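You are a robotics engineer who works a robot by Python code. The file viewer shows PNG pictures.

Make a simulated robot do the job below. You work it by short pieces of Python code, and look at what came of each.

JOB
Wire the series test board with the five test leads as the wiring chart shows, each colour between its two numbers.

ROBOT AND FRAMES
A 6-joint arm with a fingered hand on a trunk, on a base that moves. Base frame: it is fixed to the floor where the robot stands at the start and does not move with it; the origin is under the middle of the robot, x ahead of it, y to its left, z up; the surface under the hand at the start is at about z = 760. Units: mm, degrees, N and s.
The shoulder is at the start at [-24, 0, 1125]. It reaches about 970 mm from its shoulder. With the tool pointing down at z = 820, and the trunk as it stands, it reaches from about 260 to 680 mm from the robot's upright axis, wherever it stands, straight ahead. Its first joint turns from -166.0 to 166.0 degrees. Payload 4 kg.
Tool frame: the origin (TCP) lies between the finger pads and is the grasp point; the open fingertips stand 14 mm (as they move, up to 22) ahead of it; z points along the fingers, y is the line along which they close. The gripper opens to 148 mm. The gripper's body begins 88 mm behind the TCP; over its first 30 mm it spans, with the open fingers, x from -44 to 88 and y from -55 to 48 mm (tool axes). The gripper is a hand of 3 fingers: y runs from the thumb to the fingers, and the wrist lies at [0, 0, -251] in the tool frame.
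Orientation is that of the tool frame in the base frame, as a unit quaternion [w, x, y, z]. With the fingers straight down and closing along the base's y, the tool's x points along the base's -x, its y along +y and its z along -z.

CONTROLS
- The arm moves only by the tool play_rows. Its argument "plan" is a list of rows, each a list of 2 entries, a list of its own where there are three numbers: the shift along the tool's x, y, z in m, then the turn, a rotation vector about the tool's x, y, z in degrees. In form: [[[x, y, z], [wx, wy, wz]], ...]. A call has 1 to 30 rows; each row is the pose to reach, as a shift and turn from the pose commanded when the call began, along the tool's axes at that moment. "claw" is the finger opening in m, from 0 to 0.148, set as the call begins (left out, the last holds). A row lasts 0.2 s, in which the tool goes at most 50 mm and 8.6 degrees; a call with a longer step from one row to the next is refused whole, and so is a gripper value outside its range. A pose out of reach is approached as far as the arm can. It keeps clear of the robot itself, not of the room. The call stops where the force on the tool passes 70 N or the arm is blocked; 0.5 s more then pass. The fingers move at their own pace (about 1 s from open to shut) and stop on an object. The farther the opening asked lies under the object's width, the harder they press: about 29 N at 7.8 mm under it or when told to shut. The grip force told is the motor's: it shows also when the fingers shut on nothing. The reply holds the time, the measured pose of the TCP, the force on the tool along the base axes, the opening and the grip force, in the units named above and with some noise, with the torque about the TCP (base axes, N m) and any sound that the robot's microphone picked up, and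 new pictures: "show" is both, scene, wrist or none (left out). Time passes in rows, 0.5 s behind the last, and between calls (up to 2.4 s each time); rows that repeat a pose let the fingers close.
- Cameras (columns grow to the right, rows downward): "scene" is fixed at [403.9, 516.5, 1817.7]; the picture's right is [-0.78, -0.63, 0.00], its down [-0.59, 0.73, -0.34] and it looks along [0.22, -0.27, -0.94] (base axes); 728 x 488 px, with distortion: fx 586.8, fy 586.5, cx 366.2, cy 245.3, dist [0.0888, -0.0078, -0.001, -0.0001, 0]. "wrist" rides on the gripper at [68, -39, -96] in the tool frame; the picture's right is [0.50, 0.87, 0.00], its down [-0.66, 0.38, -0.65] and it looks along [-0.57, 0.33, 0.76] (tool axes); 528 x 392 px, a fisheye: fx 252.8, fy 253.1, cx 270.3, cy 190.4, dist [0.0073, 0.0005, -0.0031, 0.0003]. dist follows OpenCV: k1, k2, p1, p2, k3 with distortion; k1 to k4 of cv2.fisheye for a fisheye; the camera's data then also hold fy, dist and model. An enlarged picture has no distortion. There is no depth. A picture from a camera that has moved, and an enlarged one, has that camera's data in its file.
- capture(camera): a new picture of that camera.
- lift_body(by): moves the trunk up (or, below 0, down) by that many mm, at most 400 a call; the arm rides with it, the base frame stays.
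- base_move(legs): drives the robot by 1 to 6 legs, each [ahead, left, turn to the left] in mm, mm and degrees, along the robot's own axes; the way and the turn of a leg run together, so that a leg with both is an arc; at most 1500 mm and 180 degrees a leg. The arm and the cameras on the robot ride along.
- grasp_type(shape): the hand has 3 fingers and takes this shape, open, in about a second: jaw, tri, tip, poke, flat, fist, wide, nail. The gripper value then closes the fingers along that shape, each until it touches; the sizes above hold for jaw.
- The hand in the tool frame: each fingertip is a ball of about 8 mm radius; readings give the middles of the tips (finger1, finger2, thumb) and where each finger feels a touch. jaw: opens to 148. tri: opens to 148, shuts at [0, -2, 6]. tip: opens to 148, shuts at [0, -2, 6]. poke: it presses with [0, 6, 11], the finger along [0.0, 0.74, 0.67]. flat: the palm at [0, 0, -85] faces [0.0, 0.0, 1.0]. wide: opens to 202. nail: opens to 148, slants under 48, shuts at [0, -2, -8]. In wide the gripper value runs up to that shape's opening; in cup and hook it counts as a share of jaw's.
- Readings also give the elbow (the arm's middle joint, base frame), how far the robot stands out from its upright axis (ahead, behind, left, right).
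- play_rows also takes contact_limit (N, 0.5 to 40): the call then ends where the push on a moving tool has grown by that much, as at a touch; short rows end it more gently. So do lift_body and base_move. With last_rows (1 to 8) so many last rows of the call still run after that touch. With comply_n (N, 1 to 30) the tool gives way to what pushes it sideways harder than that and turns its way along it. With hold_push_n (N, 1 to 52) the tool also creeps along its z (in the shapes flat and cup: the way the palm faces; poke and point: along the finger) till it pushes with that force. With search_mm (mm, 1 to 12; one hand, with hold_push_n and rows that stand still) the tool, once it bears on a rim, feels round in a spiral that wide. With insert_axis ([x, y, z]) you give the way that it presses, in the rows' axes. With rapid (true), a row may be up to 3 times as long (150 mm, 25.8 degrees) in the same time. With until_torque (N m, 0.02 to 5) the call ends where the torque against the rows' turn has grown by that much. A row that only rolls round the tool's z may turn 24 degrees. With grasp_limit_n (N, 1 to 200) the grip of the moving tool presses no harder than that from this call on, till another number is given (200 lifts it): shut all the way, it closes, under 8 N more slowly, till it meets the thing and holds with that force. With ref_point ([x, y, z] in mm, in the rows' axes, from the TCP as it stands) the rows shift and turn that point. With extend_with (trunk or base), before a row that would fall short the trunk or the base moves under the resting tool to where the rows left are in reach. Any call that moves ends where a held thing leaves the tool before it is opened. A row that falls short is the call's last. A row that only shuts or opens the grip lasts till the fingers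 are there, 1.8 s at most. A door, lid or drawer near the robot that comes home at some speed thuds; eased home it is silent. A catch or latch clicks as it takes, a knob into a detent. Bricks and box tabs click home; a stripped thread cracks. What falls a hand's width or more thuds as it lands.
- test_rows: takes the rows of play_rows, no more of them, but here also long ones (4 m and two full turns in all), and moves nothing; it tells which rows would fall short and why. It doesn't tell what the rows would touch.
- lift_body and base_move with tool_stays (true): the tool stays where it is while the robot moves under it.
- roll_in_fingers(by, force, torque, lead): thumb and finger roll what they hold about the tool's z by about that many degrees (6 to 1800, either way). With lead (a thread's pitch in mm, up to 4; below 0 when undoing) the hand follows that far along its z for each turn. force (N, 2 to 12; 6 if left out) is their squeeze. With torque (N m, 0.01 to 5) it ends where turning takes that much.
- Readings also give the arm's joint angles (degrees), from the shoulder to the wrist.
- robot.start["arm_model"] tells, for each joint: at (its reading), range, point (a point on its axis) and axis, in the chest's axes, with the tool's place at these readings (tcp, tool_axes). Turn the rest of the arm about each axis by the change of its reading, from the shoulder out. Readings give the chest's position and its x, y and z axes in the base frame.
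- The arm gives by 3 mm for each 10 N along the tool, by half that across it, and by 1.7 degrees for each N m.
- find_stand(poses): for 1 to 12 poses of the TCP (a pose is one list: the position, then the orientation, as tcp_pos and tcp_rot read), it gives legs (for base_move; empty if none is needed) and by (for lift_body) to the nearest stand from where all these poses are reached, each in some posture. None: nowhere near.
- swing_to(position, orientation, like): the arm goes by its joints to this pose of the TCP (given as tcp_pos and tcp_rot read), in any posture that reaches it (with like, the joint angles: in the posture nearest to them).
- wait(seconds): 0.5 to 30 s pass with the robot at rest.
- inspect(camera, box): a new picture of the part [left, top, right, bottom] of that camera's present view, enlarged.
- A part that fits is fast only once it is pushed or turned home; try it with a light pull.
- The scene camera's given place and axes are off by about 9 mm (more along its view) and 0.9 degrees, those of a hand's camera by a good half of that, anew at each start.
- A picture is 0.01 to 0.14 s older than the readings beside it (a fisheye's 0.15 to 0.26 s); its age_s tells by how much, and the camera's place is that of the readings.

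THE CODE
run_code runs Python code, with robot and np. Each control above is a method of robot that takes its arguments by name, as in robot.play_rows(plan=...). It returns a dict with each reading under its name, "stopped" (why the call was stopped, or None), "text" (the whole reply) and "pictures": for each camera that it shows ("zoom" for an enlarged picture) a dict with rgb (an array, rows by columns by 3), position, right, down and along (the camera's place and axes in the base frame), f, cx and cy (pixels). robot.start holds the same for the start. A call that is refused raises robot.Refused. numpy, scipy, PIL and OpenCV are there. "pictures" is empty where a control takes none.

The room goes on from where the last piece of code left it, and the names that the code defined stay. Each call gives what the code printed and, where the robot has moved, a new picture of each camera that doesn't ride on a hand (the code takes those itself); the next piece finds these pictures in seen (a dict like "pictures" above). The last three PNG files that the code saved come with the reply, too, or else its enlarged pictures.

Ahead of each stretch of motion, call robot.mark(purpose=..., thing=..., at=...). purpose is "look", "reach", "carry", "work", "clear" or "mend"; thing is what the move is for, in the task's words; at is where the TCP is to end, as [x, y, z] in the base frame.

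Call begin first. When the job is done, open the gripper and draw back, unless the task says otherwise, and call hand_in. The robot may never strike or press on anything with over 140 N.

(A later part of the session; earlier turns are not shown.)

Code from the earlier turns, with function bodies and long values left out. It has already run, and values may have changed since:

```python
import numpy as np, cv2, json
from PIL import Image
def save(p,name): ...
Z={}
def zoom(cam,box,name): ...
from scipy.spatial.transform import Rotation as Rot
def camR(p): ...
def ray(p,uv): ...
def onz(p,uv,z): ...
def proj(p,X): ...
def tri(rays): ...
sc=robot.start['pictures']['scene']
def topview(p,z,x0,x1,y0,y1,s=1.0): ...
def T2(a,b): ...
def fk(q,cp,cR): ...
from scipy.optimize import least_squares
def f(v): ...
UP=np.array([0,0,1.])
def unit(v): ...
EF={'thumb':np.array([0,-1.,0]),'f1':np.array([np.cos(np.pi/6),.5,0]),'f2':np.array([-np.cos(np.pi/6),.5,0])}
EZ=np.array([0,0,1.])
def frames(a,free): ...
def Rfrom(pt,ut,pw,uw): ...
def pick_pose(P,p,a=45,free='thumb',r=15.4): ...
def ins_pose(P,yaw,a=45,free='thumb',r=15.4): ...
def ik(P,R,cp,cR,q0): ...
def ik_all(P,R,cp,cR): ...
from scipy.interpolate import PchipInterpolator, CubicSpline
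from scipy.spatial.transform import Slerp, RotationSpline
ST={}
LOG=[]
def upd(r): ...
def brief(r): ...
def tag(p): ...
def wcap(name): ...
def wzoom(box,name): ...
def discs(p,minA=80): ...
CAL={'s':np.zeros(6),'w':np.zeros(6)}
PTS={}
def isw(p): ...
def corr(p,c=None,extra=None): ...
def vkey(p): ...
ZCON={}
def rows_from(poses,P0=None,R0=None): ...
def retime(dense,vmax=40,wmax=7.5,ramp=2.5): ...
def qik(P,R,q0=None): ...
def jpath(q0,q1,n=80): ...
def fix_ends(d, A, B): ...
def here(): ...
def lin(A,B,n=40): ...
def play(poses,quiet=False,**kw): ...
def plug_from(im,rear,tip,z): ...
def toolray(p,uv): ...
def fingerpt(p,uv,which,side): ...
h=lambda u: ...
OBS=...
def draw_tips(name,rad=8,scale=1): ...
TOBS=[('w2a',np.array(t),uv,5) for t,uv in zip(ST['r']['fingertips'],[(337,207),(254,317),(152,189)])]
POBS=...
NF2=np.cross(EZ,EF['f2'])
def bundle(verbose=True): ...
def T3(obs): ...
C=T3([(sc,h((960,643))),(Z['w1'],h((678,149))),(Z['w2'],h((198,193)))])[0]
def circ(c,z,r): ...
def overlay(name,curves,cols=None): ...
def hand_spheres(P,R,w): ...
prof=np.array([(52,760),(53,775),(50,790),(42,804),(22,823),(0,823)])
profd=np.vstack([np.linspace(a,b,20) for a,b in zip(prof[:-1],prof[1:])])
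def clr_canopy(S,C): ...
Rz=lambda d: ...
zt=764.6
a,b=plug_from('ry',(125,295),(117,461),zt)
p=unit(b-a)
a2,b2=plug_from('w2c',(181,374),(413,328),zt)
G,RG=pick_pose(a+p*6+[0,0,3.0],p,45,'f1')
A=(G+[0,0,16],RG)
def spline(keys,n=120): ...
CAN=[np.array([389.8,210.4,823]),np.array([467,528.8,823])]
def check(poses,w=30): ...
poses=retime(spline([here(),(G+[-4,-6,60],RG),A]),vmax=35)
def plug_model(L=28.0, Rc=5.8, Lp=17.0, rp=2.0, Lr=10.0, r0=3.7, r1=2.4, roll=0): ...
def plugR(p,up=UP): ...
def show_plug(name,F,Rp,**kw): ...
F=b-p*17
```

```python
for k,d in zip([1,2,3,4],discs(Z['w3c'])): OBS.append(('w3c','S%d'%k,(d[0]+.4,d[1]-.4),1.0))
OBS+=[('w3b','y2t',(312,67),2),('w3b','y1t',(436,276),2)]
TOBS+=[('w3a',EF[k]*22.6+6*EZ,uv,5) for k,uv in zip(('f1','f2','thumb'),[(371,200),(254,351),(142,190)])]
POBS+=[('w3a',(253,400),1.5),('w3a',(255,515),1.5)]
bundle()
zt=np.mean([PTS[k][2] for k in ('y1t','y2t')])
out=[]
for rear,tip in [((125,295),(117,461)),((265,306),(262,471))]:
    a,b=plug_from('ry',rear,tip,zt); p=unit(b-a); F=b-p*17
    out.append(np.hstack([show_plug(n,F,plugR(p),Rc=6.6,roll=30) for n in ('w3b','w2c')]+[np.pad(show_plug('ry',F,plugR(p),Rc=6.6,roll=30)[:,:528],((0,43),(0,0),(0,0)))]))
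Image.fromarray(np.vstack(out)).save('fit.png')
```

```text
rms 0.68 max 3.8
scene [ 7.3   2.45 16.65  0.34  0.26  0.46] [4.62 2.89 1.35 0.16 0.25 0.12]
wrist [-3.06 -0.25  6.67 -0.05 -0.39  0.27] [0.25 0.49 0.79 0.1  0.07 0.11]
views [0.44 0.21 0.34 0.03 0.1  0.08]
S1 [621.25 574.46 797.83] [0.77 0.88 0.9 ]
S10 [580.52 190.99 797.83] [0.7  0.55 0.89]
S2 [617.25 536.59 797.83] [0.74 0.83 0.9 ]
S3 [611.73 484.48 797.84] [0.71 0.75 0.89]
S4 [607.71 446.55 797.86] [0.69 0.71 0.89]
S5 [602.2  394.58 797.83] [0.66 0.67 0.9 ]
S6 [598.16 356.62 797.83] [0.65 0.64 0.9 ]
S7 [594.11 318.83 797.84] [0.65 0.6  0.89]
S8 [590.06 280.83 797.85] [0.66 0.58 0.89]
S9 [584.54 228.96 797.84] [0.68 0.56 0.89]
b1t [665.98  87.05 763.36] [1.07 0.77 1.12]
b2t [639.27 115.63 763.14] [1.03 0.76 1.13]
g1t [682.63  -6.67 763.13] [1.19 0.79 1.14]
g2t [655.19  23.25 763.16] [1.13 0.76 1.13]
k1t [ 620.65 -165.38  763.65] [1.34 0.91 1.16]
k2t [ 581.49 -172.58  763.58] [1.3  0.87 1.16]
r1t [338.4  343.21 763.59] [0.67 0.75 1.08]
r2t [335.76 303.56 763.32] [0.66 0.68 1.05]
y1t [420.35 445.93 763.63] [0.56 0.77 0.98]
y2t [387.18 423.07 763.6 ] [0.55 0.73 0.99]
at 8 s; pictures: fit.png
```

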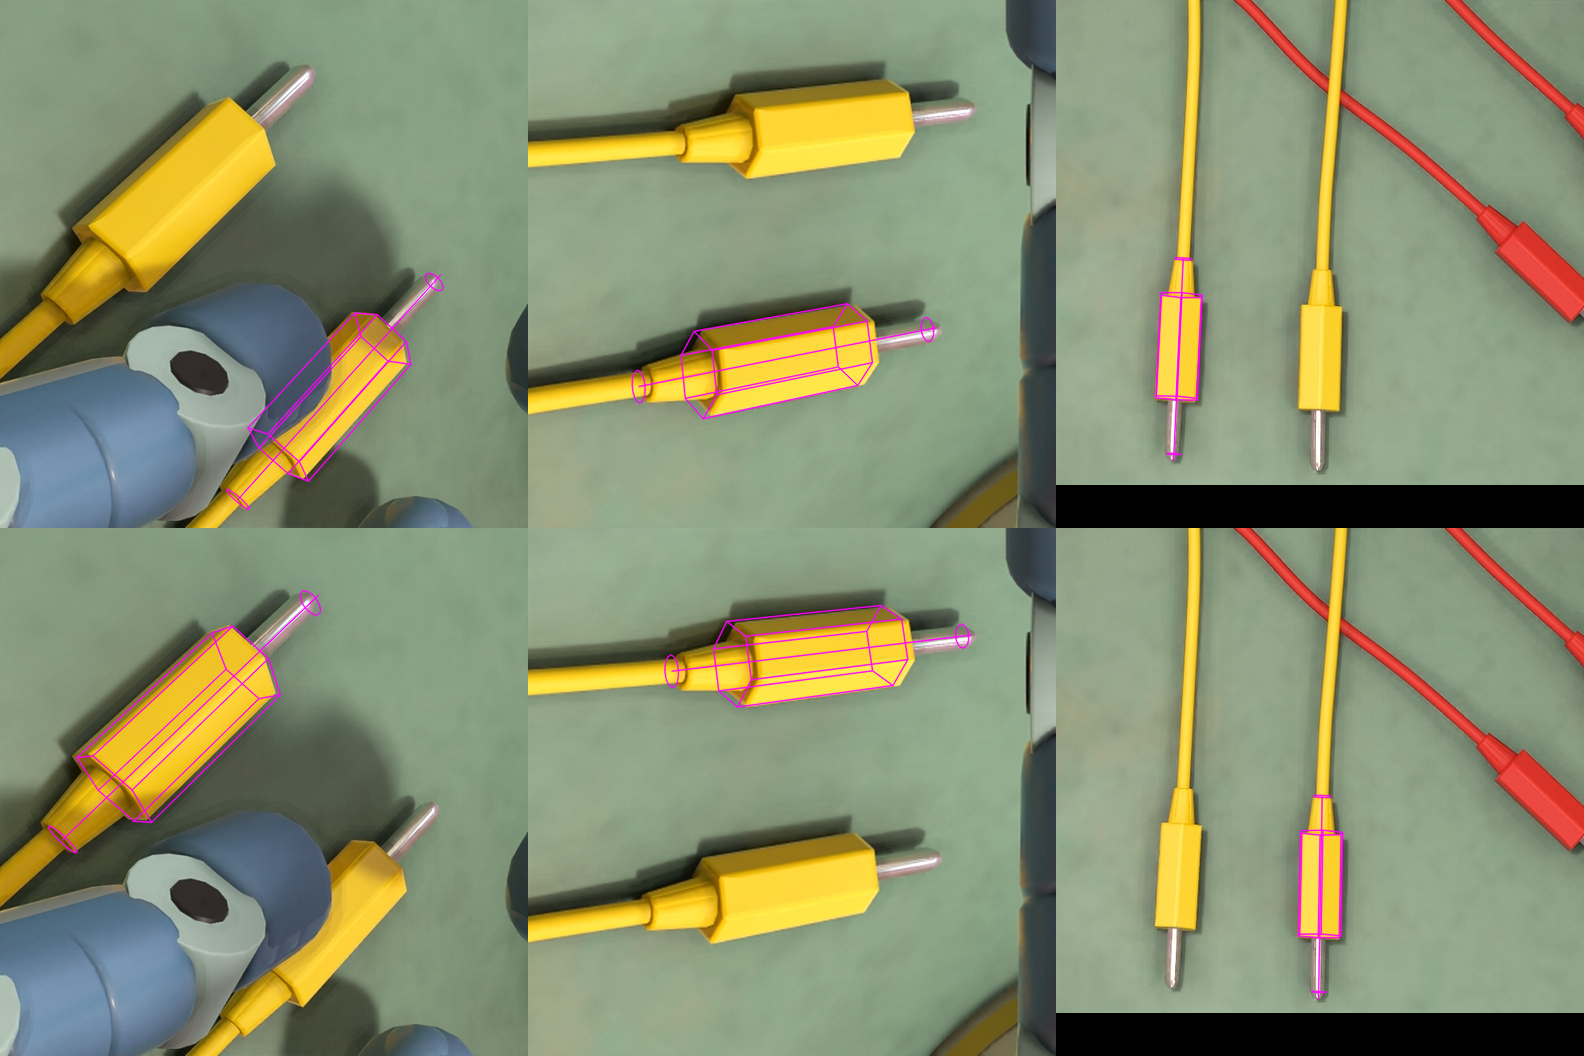

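```python
PM=dict(L=27.0,Rc=6.35,Lp=17.0,Lr=9.5,roll=30)
a,b=plug_from('ry',(125,295),(117,461),zt); p=unit(b-a); F=b-p*17
RP=15.6; GRIP=21.5   # pinch radius; pinch point behind the front face
Pp=F-p*GRIP; Pp[2]=758+8.5
G,RG=pick_pose(Pp,p,45,'f1',RP); print(G,ST['P'])
poses=[(G+[0,0,dz],RG) for dz in (14,10,7,5,4,3,2,1,0,-1,-2,-3)]
robot.mark(purpose='reach',thing='yellow test lead',at=G.round().tolist())
r=play(poses,claw=0.025,contact_limit=3)
def tips_w(): return np.array([ST['P']+ST['R']@np.array(t) for t in ST['r']['fingertips']])
print(ST['P']-G); print(tips_w())
wzoom([220,110,340,230],'w4a');
```

```text
[441.6  415.34 776.26] [442.5 414.5 794.5]
time: 9.7 | tcp_pos: [441.4, 413.2, 780.5] | tcp_rot: [-0.282, 0.204, 0.901, 0.259] | ft_force: [0.8, 0.5, 2.2] | wrist_torque: [-0.01, -0.01, -0.01] | width: 24.0 | grip_force: 0.1 | fingertips: [[18.8, 9.5, 6.3], [-17.3, 10.5, 5.7], [0.1, -19.8, 6.5]] | touch: [-, -, [-5.3, -21.6, 14.8]] | joint angles: [-3.7, 56.7, 0.0, 90.0, 43.4, 60.9, -94.5] | joints allow a turn about the tool's z of: [260.0, -70.0] | stopped in row 7: the force on the tool changed by as much as was asked; the commanded pose now lies on the row's line, as far along as the tool got
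[-0.2  -2.14  4.24]
[[429.5  428.46 790.93]
 [457.61 420.9  769.54]
 [428.54 401.51 769.  ]]
at 10 s; pictures: scene, w4a.png
```

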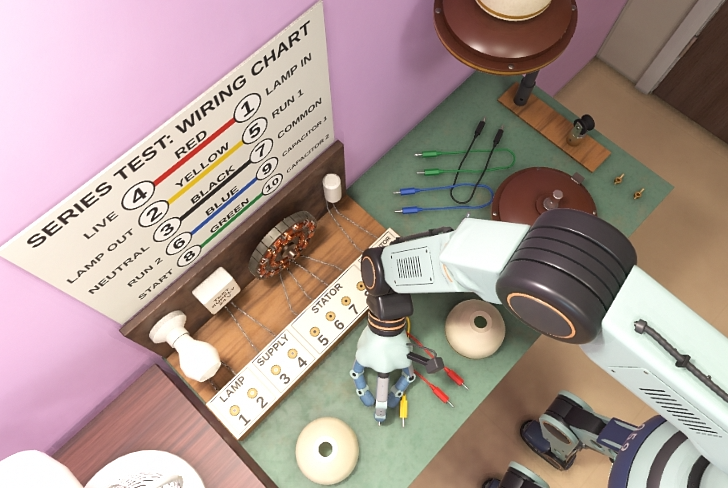

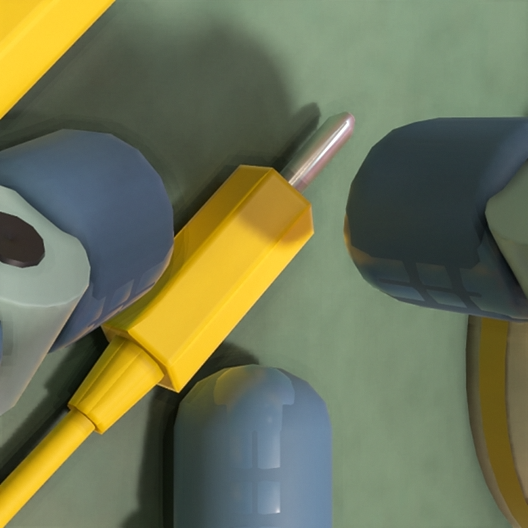

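```python
lat=np.cross(p,UP)
P1=ST['P']+lat*1.0+[0,0,-1.3]
robot.mark(purpose='reach',thing='yellow test lead',at=P1.round().tolist())
r=play([(P1,RG)]*4,claw=0.013)
print(tips_w())
wzoom([220,110,340,230],'w5a');
```

```text
time: 10.9 | tcp_pos: [443.3, 413.4, 780.4] | tcp_rot: [-0.281, 0.198, 0.902, 0.261] | ft_force: [0.7, -0.6, 0.0] | mean force: [0.16, -0.06, 0.2] | wrist_torque: [0.01, 0.04, -0.01] | width: 12.9 | grip_force: 0.0 | fingertips: [[12.6, 6.9, 5.9], [-13.7, 8.1, 6.5], [0.6, -15.5, 6.5]] | joint angles: [-3.7, 56.9, 0.0, 89.8, 43.4, 61.0, -95.1] | joints allow a turn about the tool's z of: [260.0, -70.0]
[[434.77 424.91 786.41]
 [455.22 420.66 770.36]
 [432.41 405.14 770.6 ]]
at 11 s; pictures: scene, w5a.png
```

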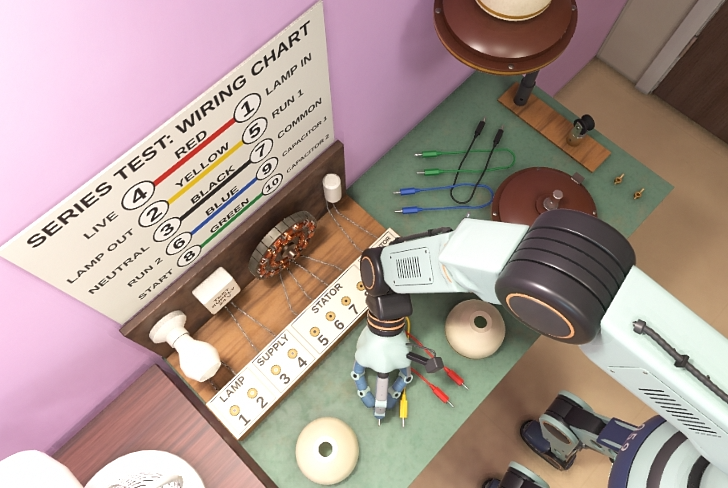

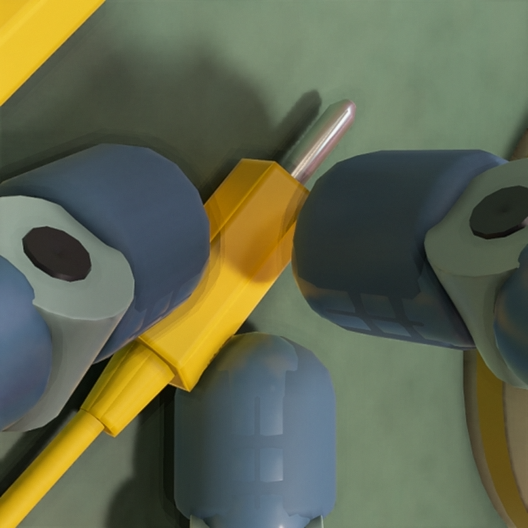

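```python
def ball_curves(name,rad=8):
    c=corr(Z[name]); out=[]
    for X in tips_w():
        d=unit(X-c['position']); u=unit(np.cross(d,[0.3,0.5,0.8])); v=np.cross(d,u)
        out.append(np.array([X+rad*(np.cos(a)*u+np.sin(a)*v) for a in np.linspace(0,2*np.pi,40)]))
    return out
cur=[F+c@plugR(p).T for c in plug_model(**PM)]
zoom('scene',[360,380,420,430],'s5')
Image.fromarray(cv2.resize(np.hstack([overlay('w4a',cur,[(255,0,255)]),overlay('w5a',cur+ball_curves('w5a'),[(255,0,255)])]),None,fx=1.5,fy=1.5)).save('fit.png')
Image.fromarray(overlay('s5',cur+ball_curves('s5'),[(255,0,255)])).save('fit2.png')
print(r['text'])
```

```text
time: 10.9
tcp_pos: [443.3, 413.4, 780.4]
tcp_rot: [-0.281, 0.198, 0.902, 0.261]
ft_force: [0.7, -0.6, 0.0]
mean force: [0.16, -0.06, 0.2]
wrist_torque: [0.01, 0.04, -0.01]
width: 12.9
grip_force: 0.0
shape: jaw
fingertips: [[12.6, 6.9, 5.9], [-13.7, 8.1, 6.5], [0.6, -15.5, 6.5]]
joint angles: [-3.7, 56.9, 0.0, 89.8, 43.4, 61.0, -95.1]
elbow: [359.0, 253.1, 1250.4]
joints allow a turn about the tool's z of: [260.0, -70.0]
trunk travel left (down, up): [-275.0, 42.0]
robot x, y, heading: [29.0, 233.4, -0.2]
stands out: [579.0, 278.0, 341.0, 260.0]
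chest position: [-25.0, 232.0, 1129.4]
chest axes: [[0.9912, 0.0, -0.1322], [0.0, 1.0, 0.0], [0.1322, 0.0, 0.9912]]
at 11 s; pictures: s5.png, fit.png, fit2.png
```

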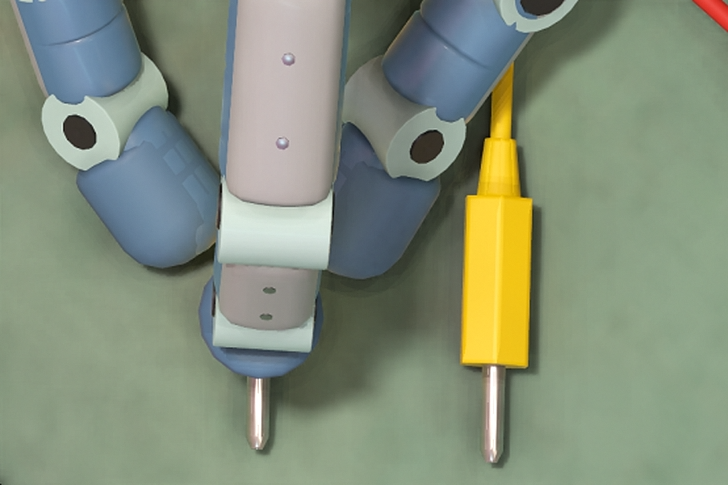

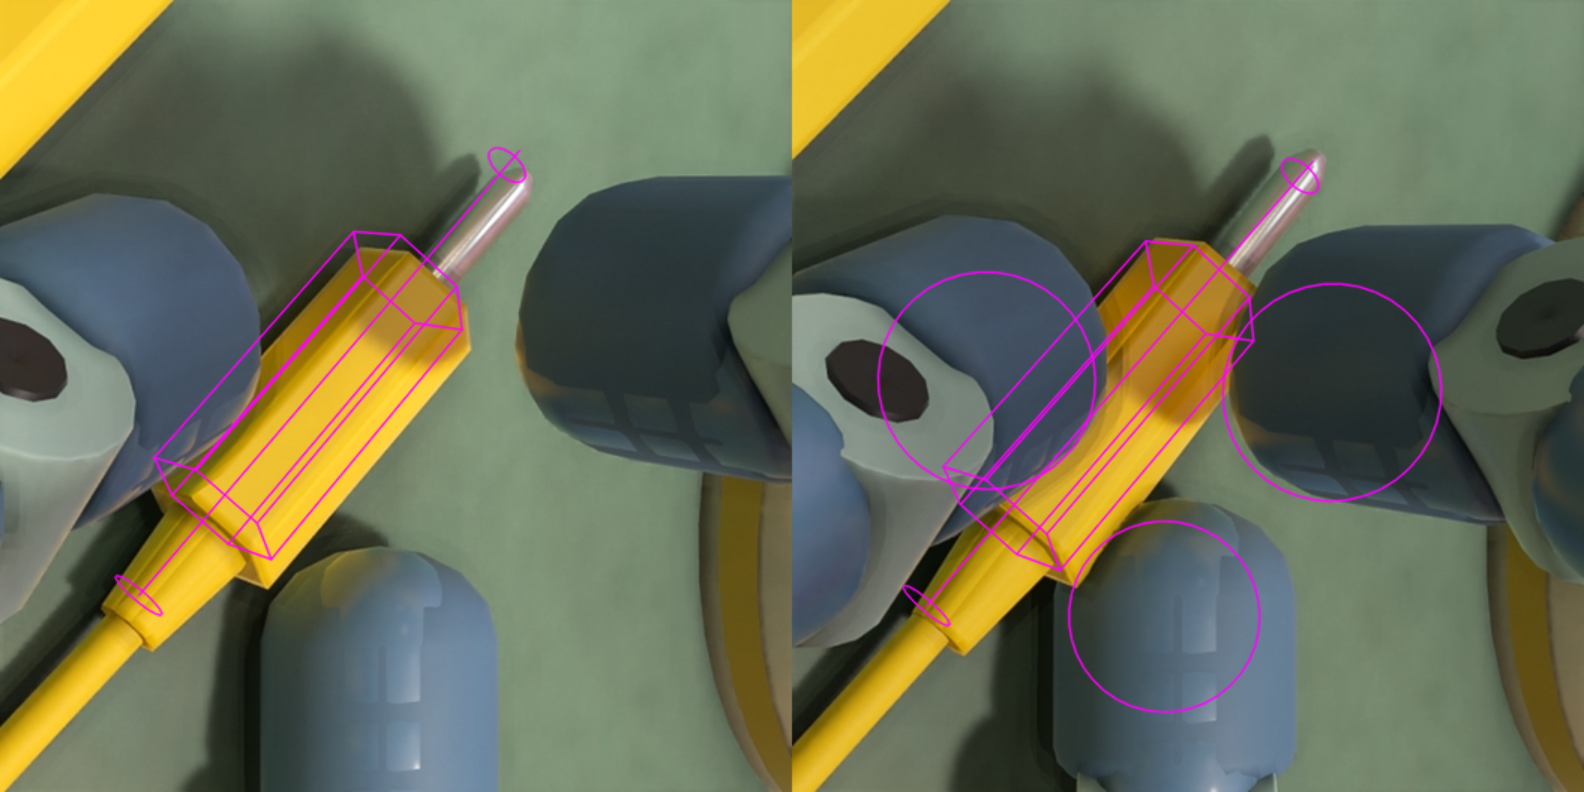

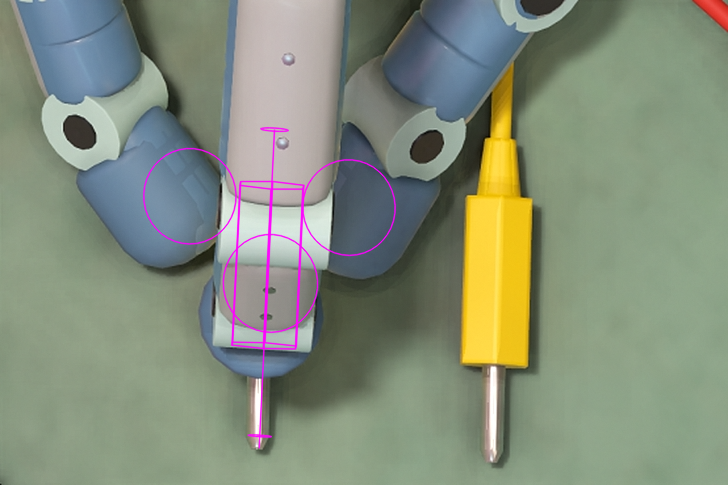

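```python
P1=ST['P']+p*1.5+[0,0,-2.5]
R1=ST['R']
robot.mark(purpose='reach',thing='yellow test lead',at=P1.round().tolist())
r=play([(P1,R1)]*2)
print(tips_w())
r=play([here()]*3,claw=0.004)
print(tips_w())
wzoom([220,110,340,230],'w6a'); zoom('scene',[360,380,420,430],'s6');
```

```text
time: 11.7 | tcp_pos: [441.7, 414.8, 778.2] | tcp_rot: [-0.28, 0.199, 0.902, 0.261] | ft_force: [-0.5, -2.1, 6.1] | wrist_torque: [-0.06, 0.08, 0.08] | width: 12.6 | grip_force: 0.1 | fingertips: [[12.6, 6.9, 5.9], [-11.6, 7.0, 6.2], [-0.2, -14.4, 6.1]] | touch: [-, [-10.6, 1.0, 9.6], [-4.7, -13.8, 14.2]] | joint angles: [-3.9, 57.2, 0.0, 89.6, 43.4, 61.0, -95.0] | joints allow a turn about the tool's z of: [260.0, -70.0]
[[433.19 426.33 784.19]
 [451.61 421.43 769.27]
 [432.13 407.01 768.59]]
time: 12.7 | tcp_pos: [441.8, 416.7, 778.0] | tcp_rot: [-0.28, 0.198, 0.902, 0.261] | ft_force: [0.3, -0.4, 3.3] | mean force: [-0.21, -0.52, 3.46] | wrist_torque: [0.0, 0.01, 0.01] | width: 11.5 | grip_force: 28.7 | fingertips: [[2.3, 0.9, 0.3], [-7.1, 7.1, 3.5], [0.0, -7.9, 3.4]] | touch: [-, [-5.9, 2.8, 9.7], [-1.0, -5.1, 4.3]] | joint angles: [-3.9, 57.3, 0.0, 89.6, 43.6, 60.8, -95.2] | joints allow a turn about the tool's z of: [260.0, -70.0]
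[[440.37 418.07 779.51]
 [449.4  422.81 773.76]
 [436.45 412.48 772.75]]
at 13 s; pictures: scene, w6a.png, s6.png
```

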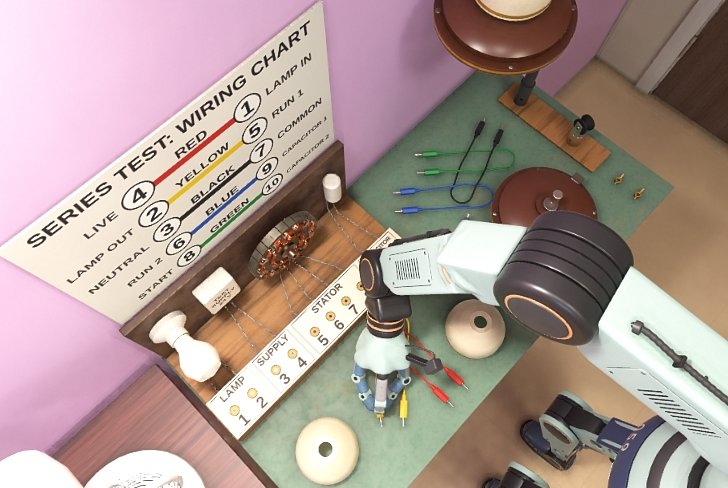

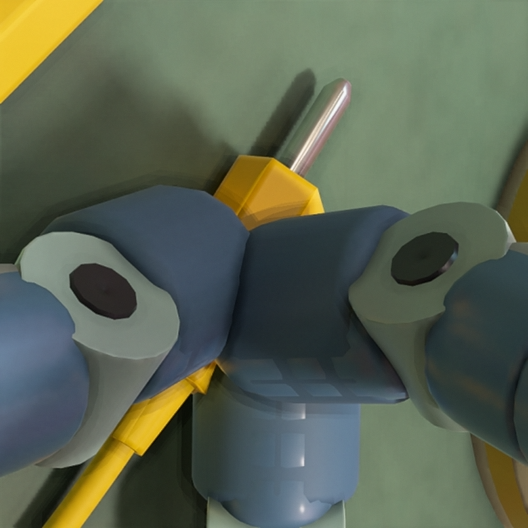

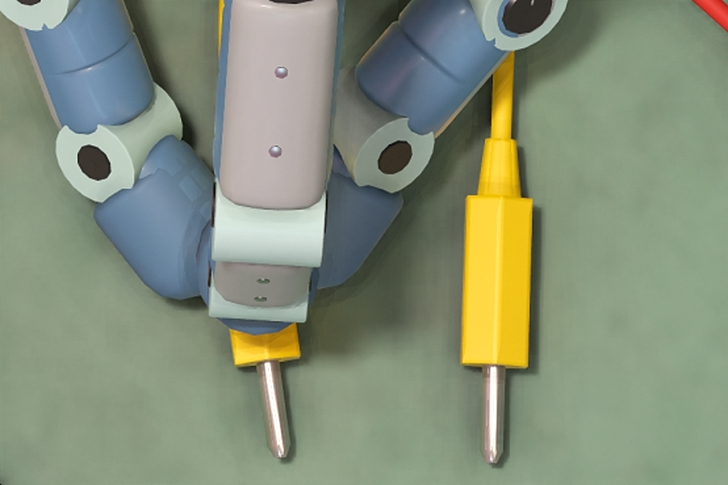

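```python
print([ST['P']+ST['R']@np.array(t) for t in ST['r']['touch'] if t is not None and not isinstance(t,str)] if not isinstance(ST['r']['touch'],str) else ST['r']['touch'])
P0,R0=here()
robot.mark(purpose='carry',thing='yellow test lead',at=(P0+[0,0,20]).round().tolist())
r=play([(P0+[0,0,dz],R0) for dz in (3,8,14,20)])
wzoom([220,110,340,230],'w7a'); zoom('scene',[360,380,420,430],'s7');
```

```text
[array([443.82, 423.3 , 768.56]), array([438.27, 414.99, 772.51])]
time: 14.0 | tcp_pos: [442.5, 416.4, 798.0] | tcp_rot: [-0.28, 0.198, 0.902, 0.261] | ft_force: [-0.2, 0.0, -0.4] | wrist_torque: [0.01, -0.01, 0.01] | width: 11.3 | grip_force: 18.5 | fingertips: [[2.3, 0.9, 0.3], [-6.4, 7.2, 4.7], [-0.3, -9.4, 3.3]] | touch: [-, [-5.1, 3.0, 7.8], -] | joint angles: [-4.0, 54.6, 0.0, 91.1, 43.2, 61.6, -94.2] | joints allow a turn about the tool's z of: [260.0, -70.0]
at 14 s; pictures: scene, w7a.png, s7.png
```

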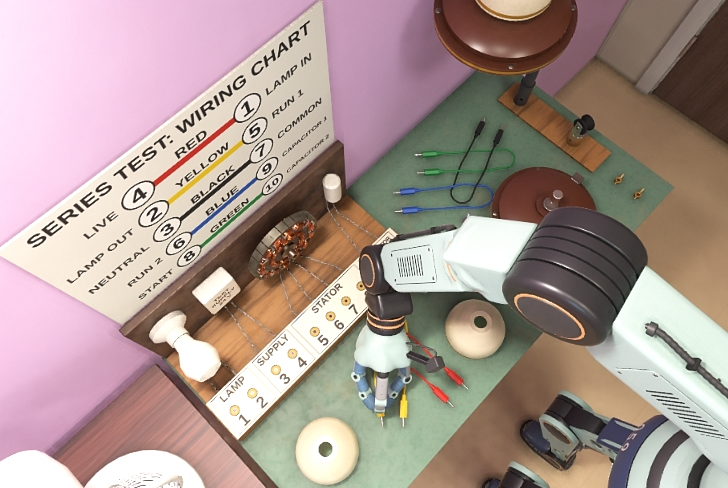

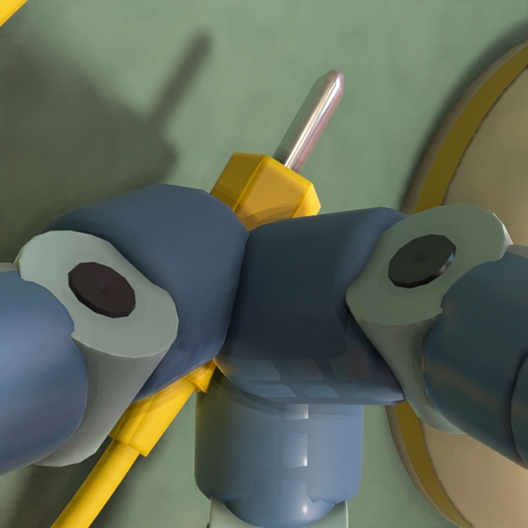

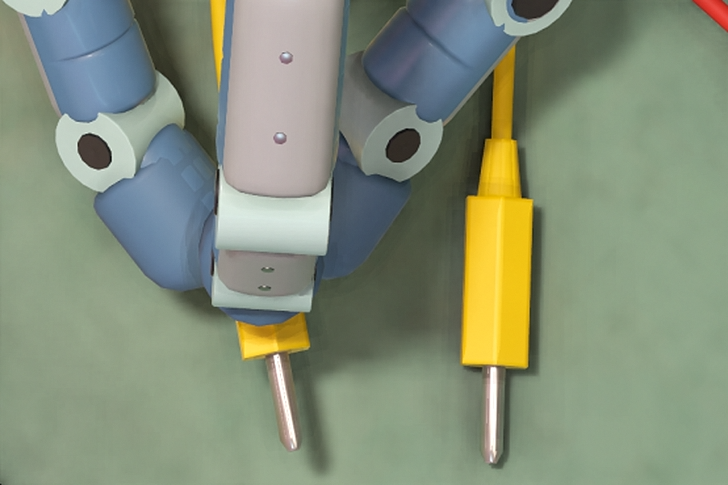

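```python
def fit_plug(obs,F0,p0,prior=None):
    # obs: (image, s along the axis from the front face, uv) ; s=None -> point anywhere on the axis
    R0=plugR(p0,up=UP if abs(p0[2])<.9 else np.array([1.,0,0]))
    def un(x): return F0+x[:3], unit(R0@np.array([1,x[3],x[4]]))
    def res(x):
        F,p=un(x); o=[]
        for n,s,uv in obs:
            c=corr(Z[n])
            if s is None:
                a,b=proj(c,[F-p*30,F+p*15]); d=unit(b-a); o.append([(d[0]*(uv[1]-a[1])-d[1]*(uv[0]-a[0]))/1.5])
            else: o.append((proj(c,F+p*s)[0]-uv)/2.5)
        o.append(x[:3]/10); o.append(x[3:]/.5)
        if prior is not None: o.append(prior(F,p))
        return np.concatenate(o)
    s=least_squares(res,np.zeros(5)); F,p=un(s.x)
    sd=np.sqrt(np.diag(np.linalg.inv(s.jac.T@s.jac)))
    print('res',s.fun[:-5].round(1),'sd',sd[:3],np.degrees(sd[3:]))
    return F,p
def to_tool(F,p): return ST['R'].T@(F-ST['P']),ST['R'].T@p
F1,p1=fit_plug([('w7a',16.5,(336,72)),('w7a',-36.5,(128,441)),('w7a',None,(291,163)),('s7',16.5,(294,450)),('s7',None,(277,356))],F+[0,0,20],p)
print(F1,p1); Ft,pt_=to_tool(F1,p1); print('tool',Ft,pt_,'nominal',frames(45,'f1'))
cur=[F1+c@plugR(p1).T for c in plug_model(**PM)]
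Image.fromarray(np.hstack([overlay('w7a',cur,[(255,0,255)])[:485],overlay('s7',cur,[(255,0,255)])])).save('fit.png')
pn,un_=frames(45,'f1'); B=np.c_[pn,np.cross(un_,pn),un_]
print('in (pin,side,up) axes: face',Ft@B,'dir',pt_@B,'tips',np.array(ST['r']['fingertips'])@B)
```

```text
res [ 1.6  0.1  1.5 -1.5  1.6 -1.  -3.4 -0.5] sd [0.22 0.27 0.44] [1.58 2.05]
[428.46 431.9  783.8 ] [-0.75  0.67  0.01]
tool [ 5.36 -0.01 24.7 ] [0.72 0.15 0.68] nominal (array([0.61, 0.35, 0.71]), array([ 0.61,  0.35, -0.71]))
in (pin,side,up) axes: face [ 20.75   2.69 -14.19] dir [0.97 0.23 0.01] tips [[ 1.94  0.37  1.51]
 [ 1.95 -9.44 -4.7 ]
 [-1.17  7.99 -5.84]]
at 14 s; pictures: fit.png
```

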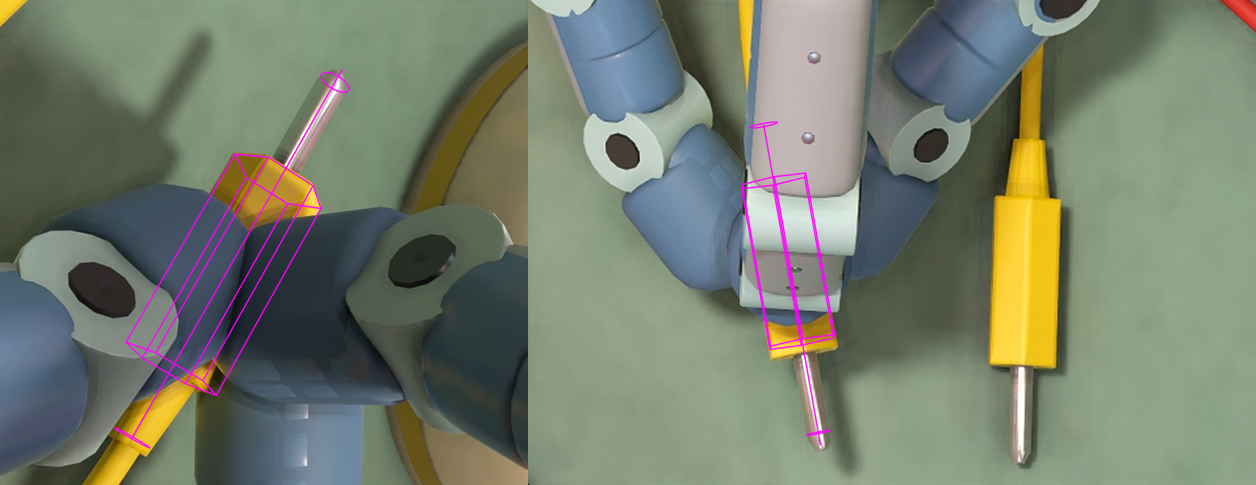

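```python
for n in ('w0','w1','w2','w3','w4a','w5a','w6a','w7a'):
    p_=Z[n]; print(n,p_['R'].T@(p_['position']-p_['P']),np.degrees(Rot.from_matrix(p_['R'].T@camR(p_)).as_rotvec()),p_['position'],p_['P'])
for i in range(3):
    c=robot.capture(camera='wrist')['pictures']['wrist']; print(c['position'],c['along'])
for l in LOG:
    P_,R_,_=fk(np.array(l['joint angles']),np.array(l['chest position']),np.array(l['chest axes']).T); print(np.array(l['tcp_pos'])-P_, l['chest position'])
```

```text
w0 [ 70.2  -37.61 -95.28] [-36.85 -21.44  57.45] [ 322.5 -152.2 1193.1] [ 392.7 -114.4 1097.9]
w1 [ 68.8  -38.91 -96.28] [-36.83 -21.36  57.33] [ 353.7   78.3 1194. ] [ 422.5  117.4 1097.8]
w2 [ 68.96 -39.36 -96.12] [-36.93 -21.43  57.26] [404.  229.4 993.5] [369.9 300.6 897. ]
w3 [ 68.22 -40.2  -95.63] [-37.03 -21.23  57.31] [409.1 342.4 889.9] [442.5 414.5 794.5]
w4a [ 68.62 -38.64 -96.02] [-37.19 -21.48  57.37] [408.2 342.3 876.9] [441.4 413.2 780.5]
w5a [ 70.07 -39.63 -94.34] [-37.07 -21.44  57.35] [407.9 342.1 875.5] [443.3 413.4 780.4]
w6a [ 68.14 -39.24 -94.44] [-37.07 -21.4   57.38] [407.9 345.3 872.1] [441.8 416.7 778. ]
w7a [ 67.37 -39.83 -93.71] [-37.05 -21.34  57.4 ] [408.6 344.8 890.9] [442.5 416.4 798. ]
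[408.6 344.8 890.9] [ 0.29  0.58 -0.76]
[408.6 344.8 890.9] [ 0.29  0.58 -0.76]
[408.6 344.8 890.9] [ 0.29  0.58 -0.76]
[0.28 0.28 0.49] [-24.4, 230.6, 1129.5]
[ 0.26  0.84 -0.87] [-24.9, 232.1, 1129.4]
[ 0.61  0.27 -0.02] [-25.0, 232.1, 1129.4]
[-0.23 -0.59 -0.7 ] [-25.0, 232.0, 1129.4]
[ 1.54 -0.56  0.15] [-25.0, 232.0, 1129.4]
[ 0.89 -0.47 -0.39] [-25.3, 231.6, 1129.5]
[0.46 0.76 0.74] [-25.1, 232.0, 1129.4]
[ 1.17 -0.25  0.4 ] [-25.0, 232.0, 1129.4]
at 14 s; pictures: none, as the robot has not moved
```

```python
WN=[n for n in ('w0','w1','w2','w3','w4a','w5a','w6a','w7a')]
MP=np.mean([Z[n]['R'].T@(Z[n]['position']-Z[n]['P']) for n in WN],axis=0); MP=(MP+np.array([68.3,-39.3,-95.8]))/2
MR=Rot.from_matrix([Z[n]['R'].T@camR(Z[n]) for n in WN]).mean().as_matrix()
def fuse(p):
    if 'raw' in p: return p
    p['raw']=(np.array(p['position']),camR(p),p['P'].copy(),p['R'].copy())
    Rc=camR(p)@MR.T; R=Rot.from_matrix([Rc,p['R']]).mean().as_matrix(); P=(p['P']+np.array(p['position'])-R@MP)/2
    p['P'],p['R']=P,R; p['position']=P+R@MP; p['right'],p['down'],p['along']=(R@MR).T; return p
for n in Z:
    if isw(Z[n]): fuse(Z[n])
def tag(p):
    p['P']=ST['P'].copy(); p['R']=ST['R'].copy(); return fuse(p)
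import inspect as _i
def bundle(verbose=True):
    names=sorted({o[1] for o in OBS}); views=sorted({vkey(Z[o[0]]) for o in OBS if isw(Z[o[0]])})
    X0=[PTS[k] if k in PTS else tri([ray(corr(Z[o[0]]),o[2]) for o in OBS if o[1]==k])[0] for k in names]
    x0=np.r_[CAL['s'],CAL['w'],np.zeros(6*len(views)),np.ravel(X0)]
    ims=sorted({o[0] for o in OBS}); byim={n:[o for o in OBS if o[0]==n] for n in ims}
    nv=len(views)
    def res(x):
        X=x[12+6*nv:].reshape(-1,3); V=x[12:12+6*nv].reshape(-1,6); out=[]
        for n in ims:
            p=Z[n]; c=corr(p,x[6:12],V[views.index(vkey(p))]) if isw(p) else corr(p,x[:6])
            os=byim[n]; uv=proj(c,X[[names.index(o[1]) for o in os]])
            out.append(((uv-np.array([o[2] for o in os]))/np.array([o[3] for o in os])[:,None]).ravel())
        for n,t,uv,sg in TOBS:
            p=Z[n]; out.append((proj(corr(p,x[6:12]),p['P']+p['R']@t)[0]-uv)/(sg*5))
        for n,uv,sg in POBS:
            p=Z[n]; o,d=ray(corr(p,x[6:12]),uv); o=p['R'].T@(o-p['P']); d=p['R'].T@d
            t=(-40-o@(-EF['f2']))/(d@(-EF['f2'])); t=min(t,150); out.append([((o+d*t)@NF2)/0.8])
        out.append(x[:6]/[6,6,9,.6,.6,.6]); out.append(x[6:12]/[3.5,3.5,5,.35,.35,.35]); out.append((V/[.5,.5,.5,.1,.1,.1]).ravel())
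        zs=np.array([X[i,2] for i,k in enumerate(names) if k[0]=='S']); out.append((zs-zs.mean())/0.1)
        zt=np.array([X[i,2] for i,k in enumerate(names) if k[-1]=='t']); out.append((zt-zt.mean())/0.7)
        if 'tipz' in ZCON: out.append([(zt.mean()-ZCON['tipz'])/0.8])
        return np.concatenate(out)
    s=least_squares(res,x0,loss='soft_l1',f_scale=2)
    x=s.x; CAL['s']=x[:6]; CAL['w']=x[6:12]
    sd=np.sqrt(np.diag(np.linalg.inv(s.jac.T@s.jac)))
    for i,k in enumerate(names): PTS[k]=x[12+6*nv:].reshape(-1,3)[i]
    print('rms',np.sqrt(np.mean(s.fun**2)).round(2),'max',np.abs(s.fun).max().round(1)); print('scene',x[:6],sd[:6]); print('wrist',x[6:12],sd[6:12])
    for i,k in enumerate(names):
        if verbose or k in('S1','S5','S10','y1t','b1t'): print(k,PTS[k],sd[12+6*nv:].reshape(-1,3)[i])
bundle(False)
F1,p1=fit_plug([('w7a',16.5,(336,72)),('w7a',-36.5,(128,441)),('w7a',None,(291,163)),('s7',16.5,(294,450)),('s7',None,(277,356))],F+[0,0,20],p)
Ft=Z['w7a']['R'].T@(F1-Z['w7a']['P']); pt_=Z['w7a']['R'].T@p1; print(Ft@B,pt_@B)
def hold_pose(tip,yaw,Ft,pt):
    h_=np.array([np.cos(np.radians(yaw)),np.sin(np.radians(yaw)),0]); zt_=unit(EZ-(EZ@pt)*pt)
    R=Rfrom(pt,zt_,-UP,h_); return np.array(tip)-R@(Ft+pt*17),R
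A=hold_pose(PTS['S5']+[0,0,14],5,Ft,pt_)
q1,e=qik(*A,[-20,45,0,110,30,-33,-135]); print(q1,e)
d=fix_ends(jpath(ST['q'],q1),here(),A)
for P_,R_ in d[::8]+[d[-1]]: print(P_,P_+R_@(Ft+pt_*17),R_@pt_)
```

```text
rms 0.45 max 1.9
scene [ 8.31  3.86 16.66  0.42  0.23  0.28] [4.9  3.02 1.75 0.17 0.26 0.15]
wrist [-3.45 -1.52  5.89 -0.08 -0.35  0.08] [0.41 0.93 1.3  0.12 0.09 0.14]
S1 [619.65 574.08 798.09] [1.19 1.32 1.37]
S10 [580.2  190.66 798.08] [1.05 0.88 1.37]
S5 [601.21 394.27 798.08] [1.03 1.04 1.37]
b1t [666.15  86.92 763.62] [1.38 1.06 1.53]
y1t [419.28 445.02 763.94] [1.01 1.1  1.41]
res [ 1.5  0.4  1.3 -1.2  1.5 -0.7 -2.7 -0.4] sd [0.22 0.26 0.43] [1.58 2.05]
[ 20.74   4.16 -12.04] [0.97 0.23 0.01]
[ -19.68   41.19    0.    117.39   22.26  -34.43 -112.08] 1.0270352560201814e-13
[442.5 416.4 798. ] [414.51 442.3  786.11] [-0.75  0.66  0.01]
[451.12 409.71 777.57] [424.24 433.3  759.78] [-0.76  0.63 -0.15]
[462.7  401.54 762.4 ] [437.68 422.25 739.15] [-0.76  0.58 -0.3 ]
[476.97 393.05 752.98] [454.6  410.48 724.84] [-0.73  0.51 -0.45]
[493.44 385.36 749.61] [474.5  399.3  717.33] [-0.68  0.44 -0.59]
[511.42 379.44 752.46] [496.64 389.91 716.86] [-0.61  0.35 -0.71]
[530.03 376.13 761.52] [520.09 383.3  723.5 ] [-0.52  0.26 -0.81]
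[548.29 376.   776.6 ] [543.71 380.24 737.15] [-0.4   0.18 -0.9 ]
[565.11 379.39 797.38] [566.26 381.22 757.5 ] [-0.27  0.11 -0.96]
[579.38 386.35 823.42] [586.46 386.4  784.11] [-0.13  0.04 -0.99]
[588.93 395.2  850.08] [601.21 394.27 812.08] [-0.  0. -1.]
at 14 s; pictures: none, as the robot has not moved
```

```python
def wpath(ref,keys,A,qend,n=61,ease=None):
    # ref: tool point; keys: [(t,pos)] for that point; wrist joints go evenly
    q0=ST['q'].copy(); P0,R0=here()
    ts=[0]+[k[0] for k in keys]+[1]; ps=[P0+R0@ref]+[np.array(k[1],float) for k in keys]+[A[0]+A[1]@ref]
    f=PchipInterpolator(ts,np.array(ps)); out=[]; q=q0.copy(); qs=[]
    for t in np.linspace(0,1,n):
        u=t if ease is None else float(ease(t)); q[4:]=q0[4:]+(qend[4:]-q0[4:])*u
        def res(x):
            qq=q.copy(); qq[[0,1,3]]=x; P,R,_=fk(qq,ST['cp'],ST['cR']); return P+R@ref-f(t)
        q[[0,1,3]]=least_squares(res,q[[0,1,3]],method='lm').x; out.append(fk(q,ST['cp'],ST['cR'])[:2]); qs.append(q.copy())
    ST['qs']=np.array(qs)
    return fix_ends(out,here(),A)
BD=unit(PTS['S1']-PTS['S10']); BN=np.cross(BD,UP)   # along the board, and away from the robot
def bpt(u,v,z): return np.r_[(PTS['S10']+BD*u+BN*v)[:2],z]
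def box_d(S,u0,u1,v0,v1,z0,z1):
    d=S[:,:3]-PTS['S10']; c=np.c_[d@BD,d@BN,S[:,2]]; e=np.maximum(np.maximum([u0,v0,z0]-c,c-[u1,v1,z1]),0); return np.linalg.norm(e,axis=1)-S[:,3]
def cyl_d(S,c,r,z0,z1):
    e=np.c_[np.maximum(np.linalg.norm(S[:,:2]-c[:2],axis=1)-r,0),np.maximum(np.maximum(z0-S[:,2],S[:,2]-z1),0)]; return np.linalg.norm(e,axis=1)-S[:,3]
for n_,a_,b_ in [('shaft',(1116,388),(793,284)),('boltA',(854,565),(941,470)),('boltB',(938,427),(785,409)),('corner',(843,512),(884,480)),('corner back',(779,457),(818,528)),('bulb',(400,718),(1025,722)),('axle',(580,508),(902,695)),('cap',(664,360),(797,704)),('panel',(688,290),(742,750))]:
    X,e=T3([(sc,h(a_)),(Z['w0'],(np.array(b_)+.5)/2.5-.5)]); print(n_,X,e,'board uv',((X-PTS['S10'])@BD).round(0),((X-PTS['S10'])@BN).round(0))
OBST={'table':lambda S:S[:,2]-S[:,3]-758.5,
 'strip':lambda S:box_d(S,-30,415,-42,42,700,798),'base':lambda S:box_d(S,-30,415,-42,180,700,778),
 'panel':lambda S:box_d(S,-32,417,150,300,700,1400),'wall':lambda S:box_d(S,-900,900,175,400,700,2400),
 'lamp':lambda S:box_d(S,325,392,45,160,850,920),'stator':lambda S:box_d(S,70,240,105,160,795,965),'supply':lambda S:box_d(S,235,310,105,160,830,930),'capacitor':lambda S:box_d(S,5,45,125,160,830,920),
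 'housing':lambda S:cyl_d(S,np.array([413,-42]),112,700,835),'shaft':lambda S:cyl_d(S,np.array([413,-42]),12,700,885),
 'fan':lambda S:cyl_d(S,np.array([635,-115]),120,1040,1400),'stand':lambda S:box_d(S,-490,-385,-300,10,700,790),'post':lambda S:cyl_d(S,np.array([600,-235]),30,700,1400),
 'boltA':lambda S:cyl_d(S,np.array([502,205]),8,700,800),'boltB':lambda S:cyl_d(S,np.array([521,46]),8,700,800),
 'cabinet':lambda S:box_d(S,430,900,-400,400,700,830)}
def arm_spheres(q):
    _,_,pts=fk(q,ST['cp'],ST['cR']); return np.array([np.r_[pts[4]+(pts[5]-pts[4])*t,60] for t in np.linspace(0,1,6)])
def check(dense,w=20,tip=None,qs=None):
    best={}
    for i,(P,R) in enumerate(dense):
        S=hand_spheres(P,R,w)
        if tip is not None: S=np.vstack([S,np.r_[P+R@tip,2]])
        if qs is not None: S=np.vstack([S,arm_spheres(qs[i])])
        ds={k:f(S).min() for k,f in OBST.items()}; ds['can1']=clr_canopy(S,CAN[0]); ds['can2']=clr_canopy(S,CAN[1])
        for k,v in ds.items():
            if k not in best or v<best[k][0]: best[k]=(v,i/(len(dense)-1))
    print('clear:',{k:(round(float(v[0]),1),round(v[1],2)) for k,v in best.items() if v[0]<35})
tipt=Ft+pt_*17
d=wpath(tipt,[(0.25,[445,432,808]),(0.7,[545,402,822])],A,q1); check(d,tip=tipt,qs=ST['qs'])
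poses=retime(d,vmax=30,wmax=6.5); print(len(poses)); print(robot.test_rows(plan=rows_from(poses))['text']); print(ST['qs'][::10])
```

```text
shaft [412.26 -37.72 883.36] [0.4 0.4] board uv -244.0 -144.0
boltA [502.03 202.97 799.93] [0. 0.] board uv 4.0 -79.0
boltB [520.44  47.64 801.61] [0.2 0.2] board uv -148.0 -45.0
corner [539.31 167.88 796.35] [0.6 0.6] board uv -27.0 -38.0
corner back [619.29 158.8  788.96] [0.6 0.6] board uv -28.0 42.0
bulb [692.67 546.12 885.69] [1.9 1.9] board uv 365.0 75.0
axle [703.   328.68 879.87] [1.4 1.4] board uv 150.0 108.0
cap [720.89 193.01 912.69] [1.7 1.7] board uv 17.0 140.0
panel [734.42 144.03 959.06] [4.3 4.3] board uv -31.0 158.0
clear: {'table': (20.3, 0.0), 'strip': (12.1, 1.0), 'base': (32.1, 1.0)}
18
every row is in reach
fingertips at the last pose, as now bent (base frame): [[587.0, 395.0, 847.0], [595.0, 403.0, 849.0], [593.0, 386.0, 848.0]]
[[  -3.95   54.55    0.     91.02   43.2    61.6   -94.2 ]
 [  -7.79   43.8     0.    100.58   39.71   45.6   -97.18]
 [ -11.57   36.85    0.    107.53   36.22   29.59 -100.16]
 [ -14.43   33.49    0.    112.08   32.73   13.59 -103.14]
 [ -16.72   33.34    0.    115.06   29.24   -2.42 -106.12]
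 [ -18.63   35.96    0.    117.05   25.75  -18.42 -109.1 ]
 [ -19.68   41.19    0.    117.39   22.26  -34.43 -112.08]]
at 14 s; pictures: scene
```

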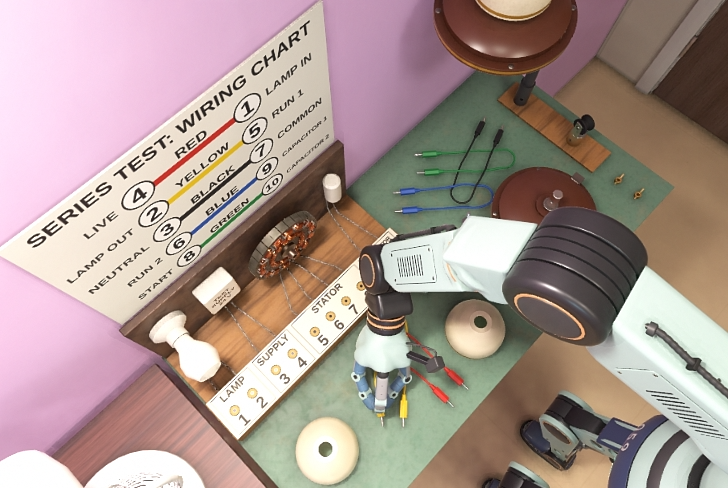

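```python
robot.mark(purpose='carry',thing='yellow test lead',at=A[0].round().tolist())
r=play(poses)
print(ST['P']-A[0],np.degrees(Rot.from_matrix(ST['R']@A[1].T).as_rotvec()))
wcap('w8'); wzoom([235,95,355,215],'w8a'); zoom('scene',[280,290,400,370],'s8');
```

```text
time: 16.0 | tcp_pos: [475.4, 410.5, 839.0] | tcp_rot: [-0.045, 0.099, 0.979, 0.175] | ft_force: [0.7, -0.2, -0.2] | wrist_torque: [0.02, 0.03, 0.04] | width: 6.6 | grip_force: 9.0 | fingertips: [[5.2, 1.8, 3.1], [-7.0, 2.9, 3.7], [-0.3, -8.7, 3.9]] | joint angles: [-10.6, 38.1, 0.0, 106.2, 37.3, 33.2, -100.3] | joints allow a turn about the tool's z of: [270.0, -70.0] | stopped in row 8: the held thing left the tool; the commanded pose is now the measured one
[-113.53   15.3   -11.08] [ 25.87  54.59 -18.04]
at 16 s; pictures: scene, w8.png, w8a.png, s8.png
```

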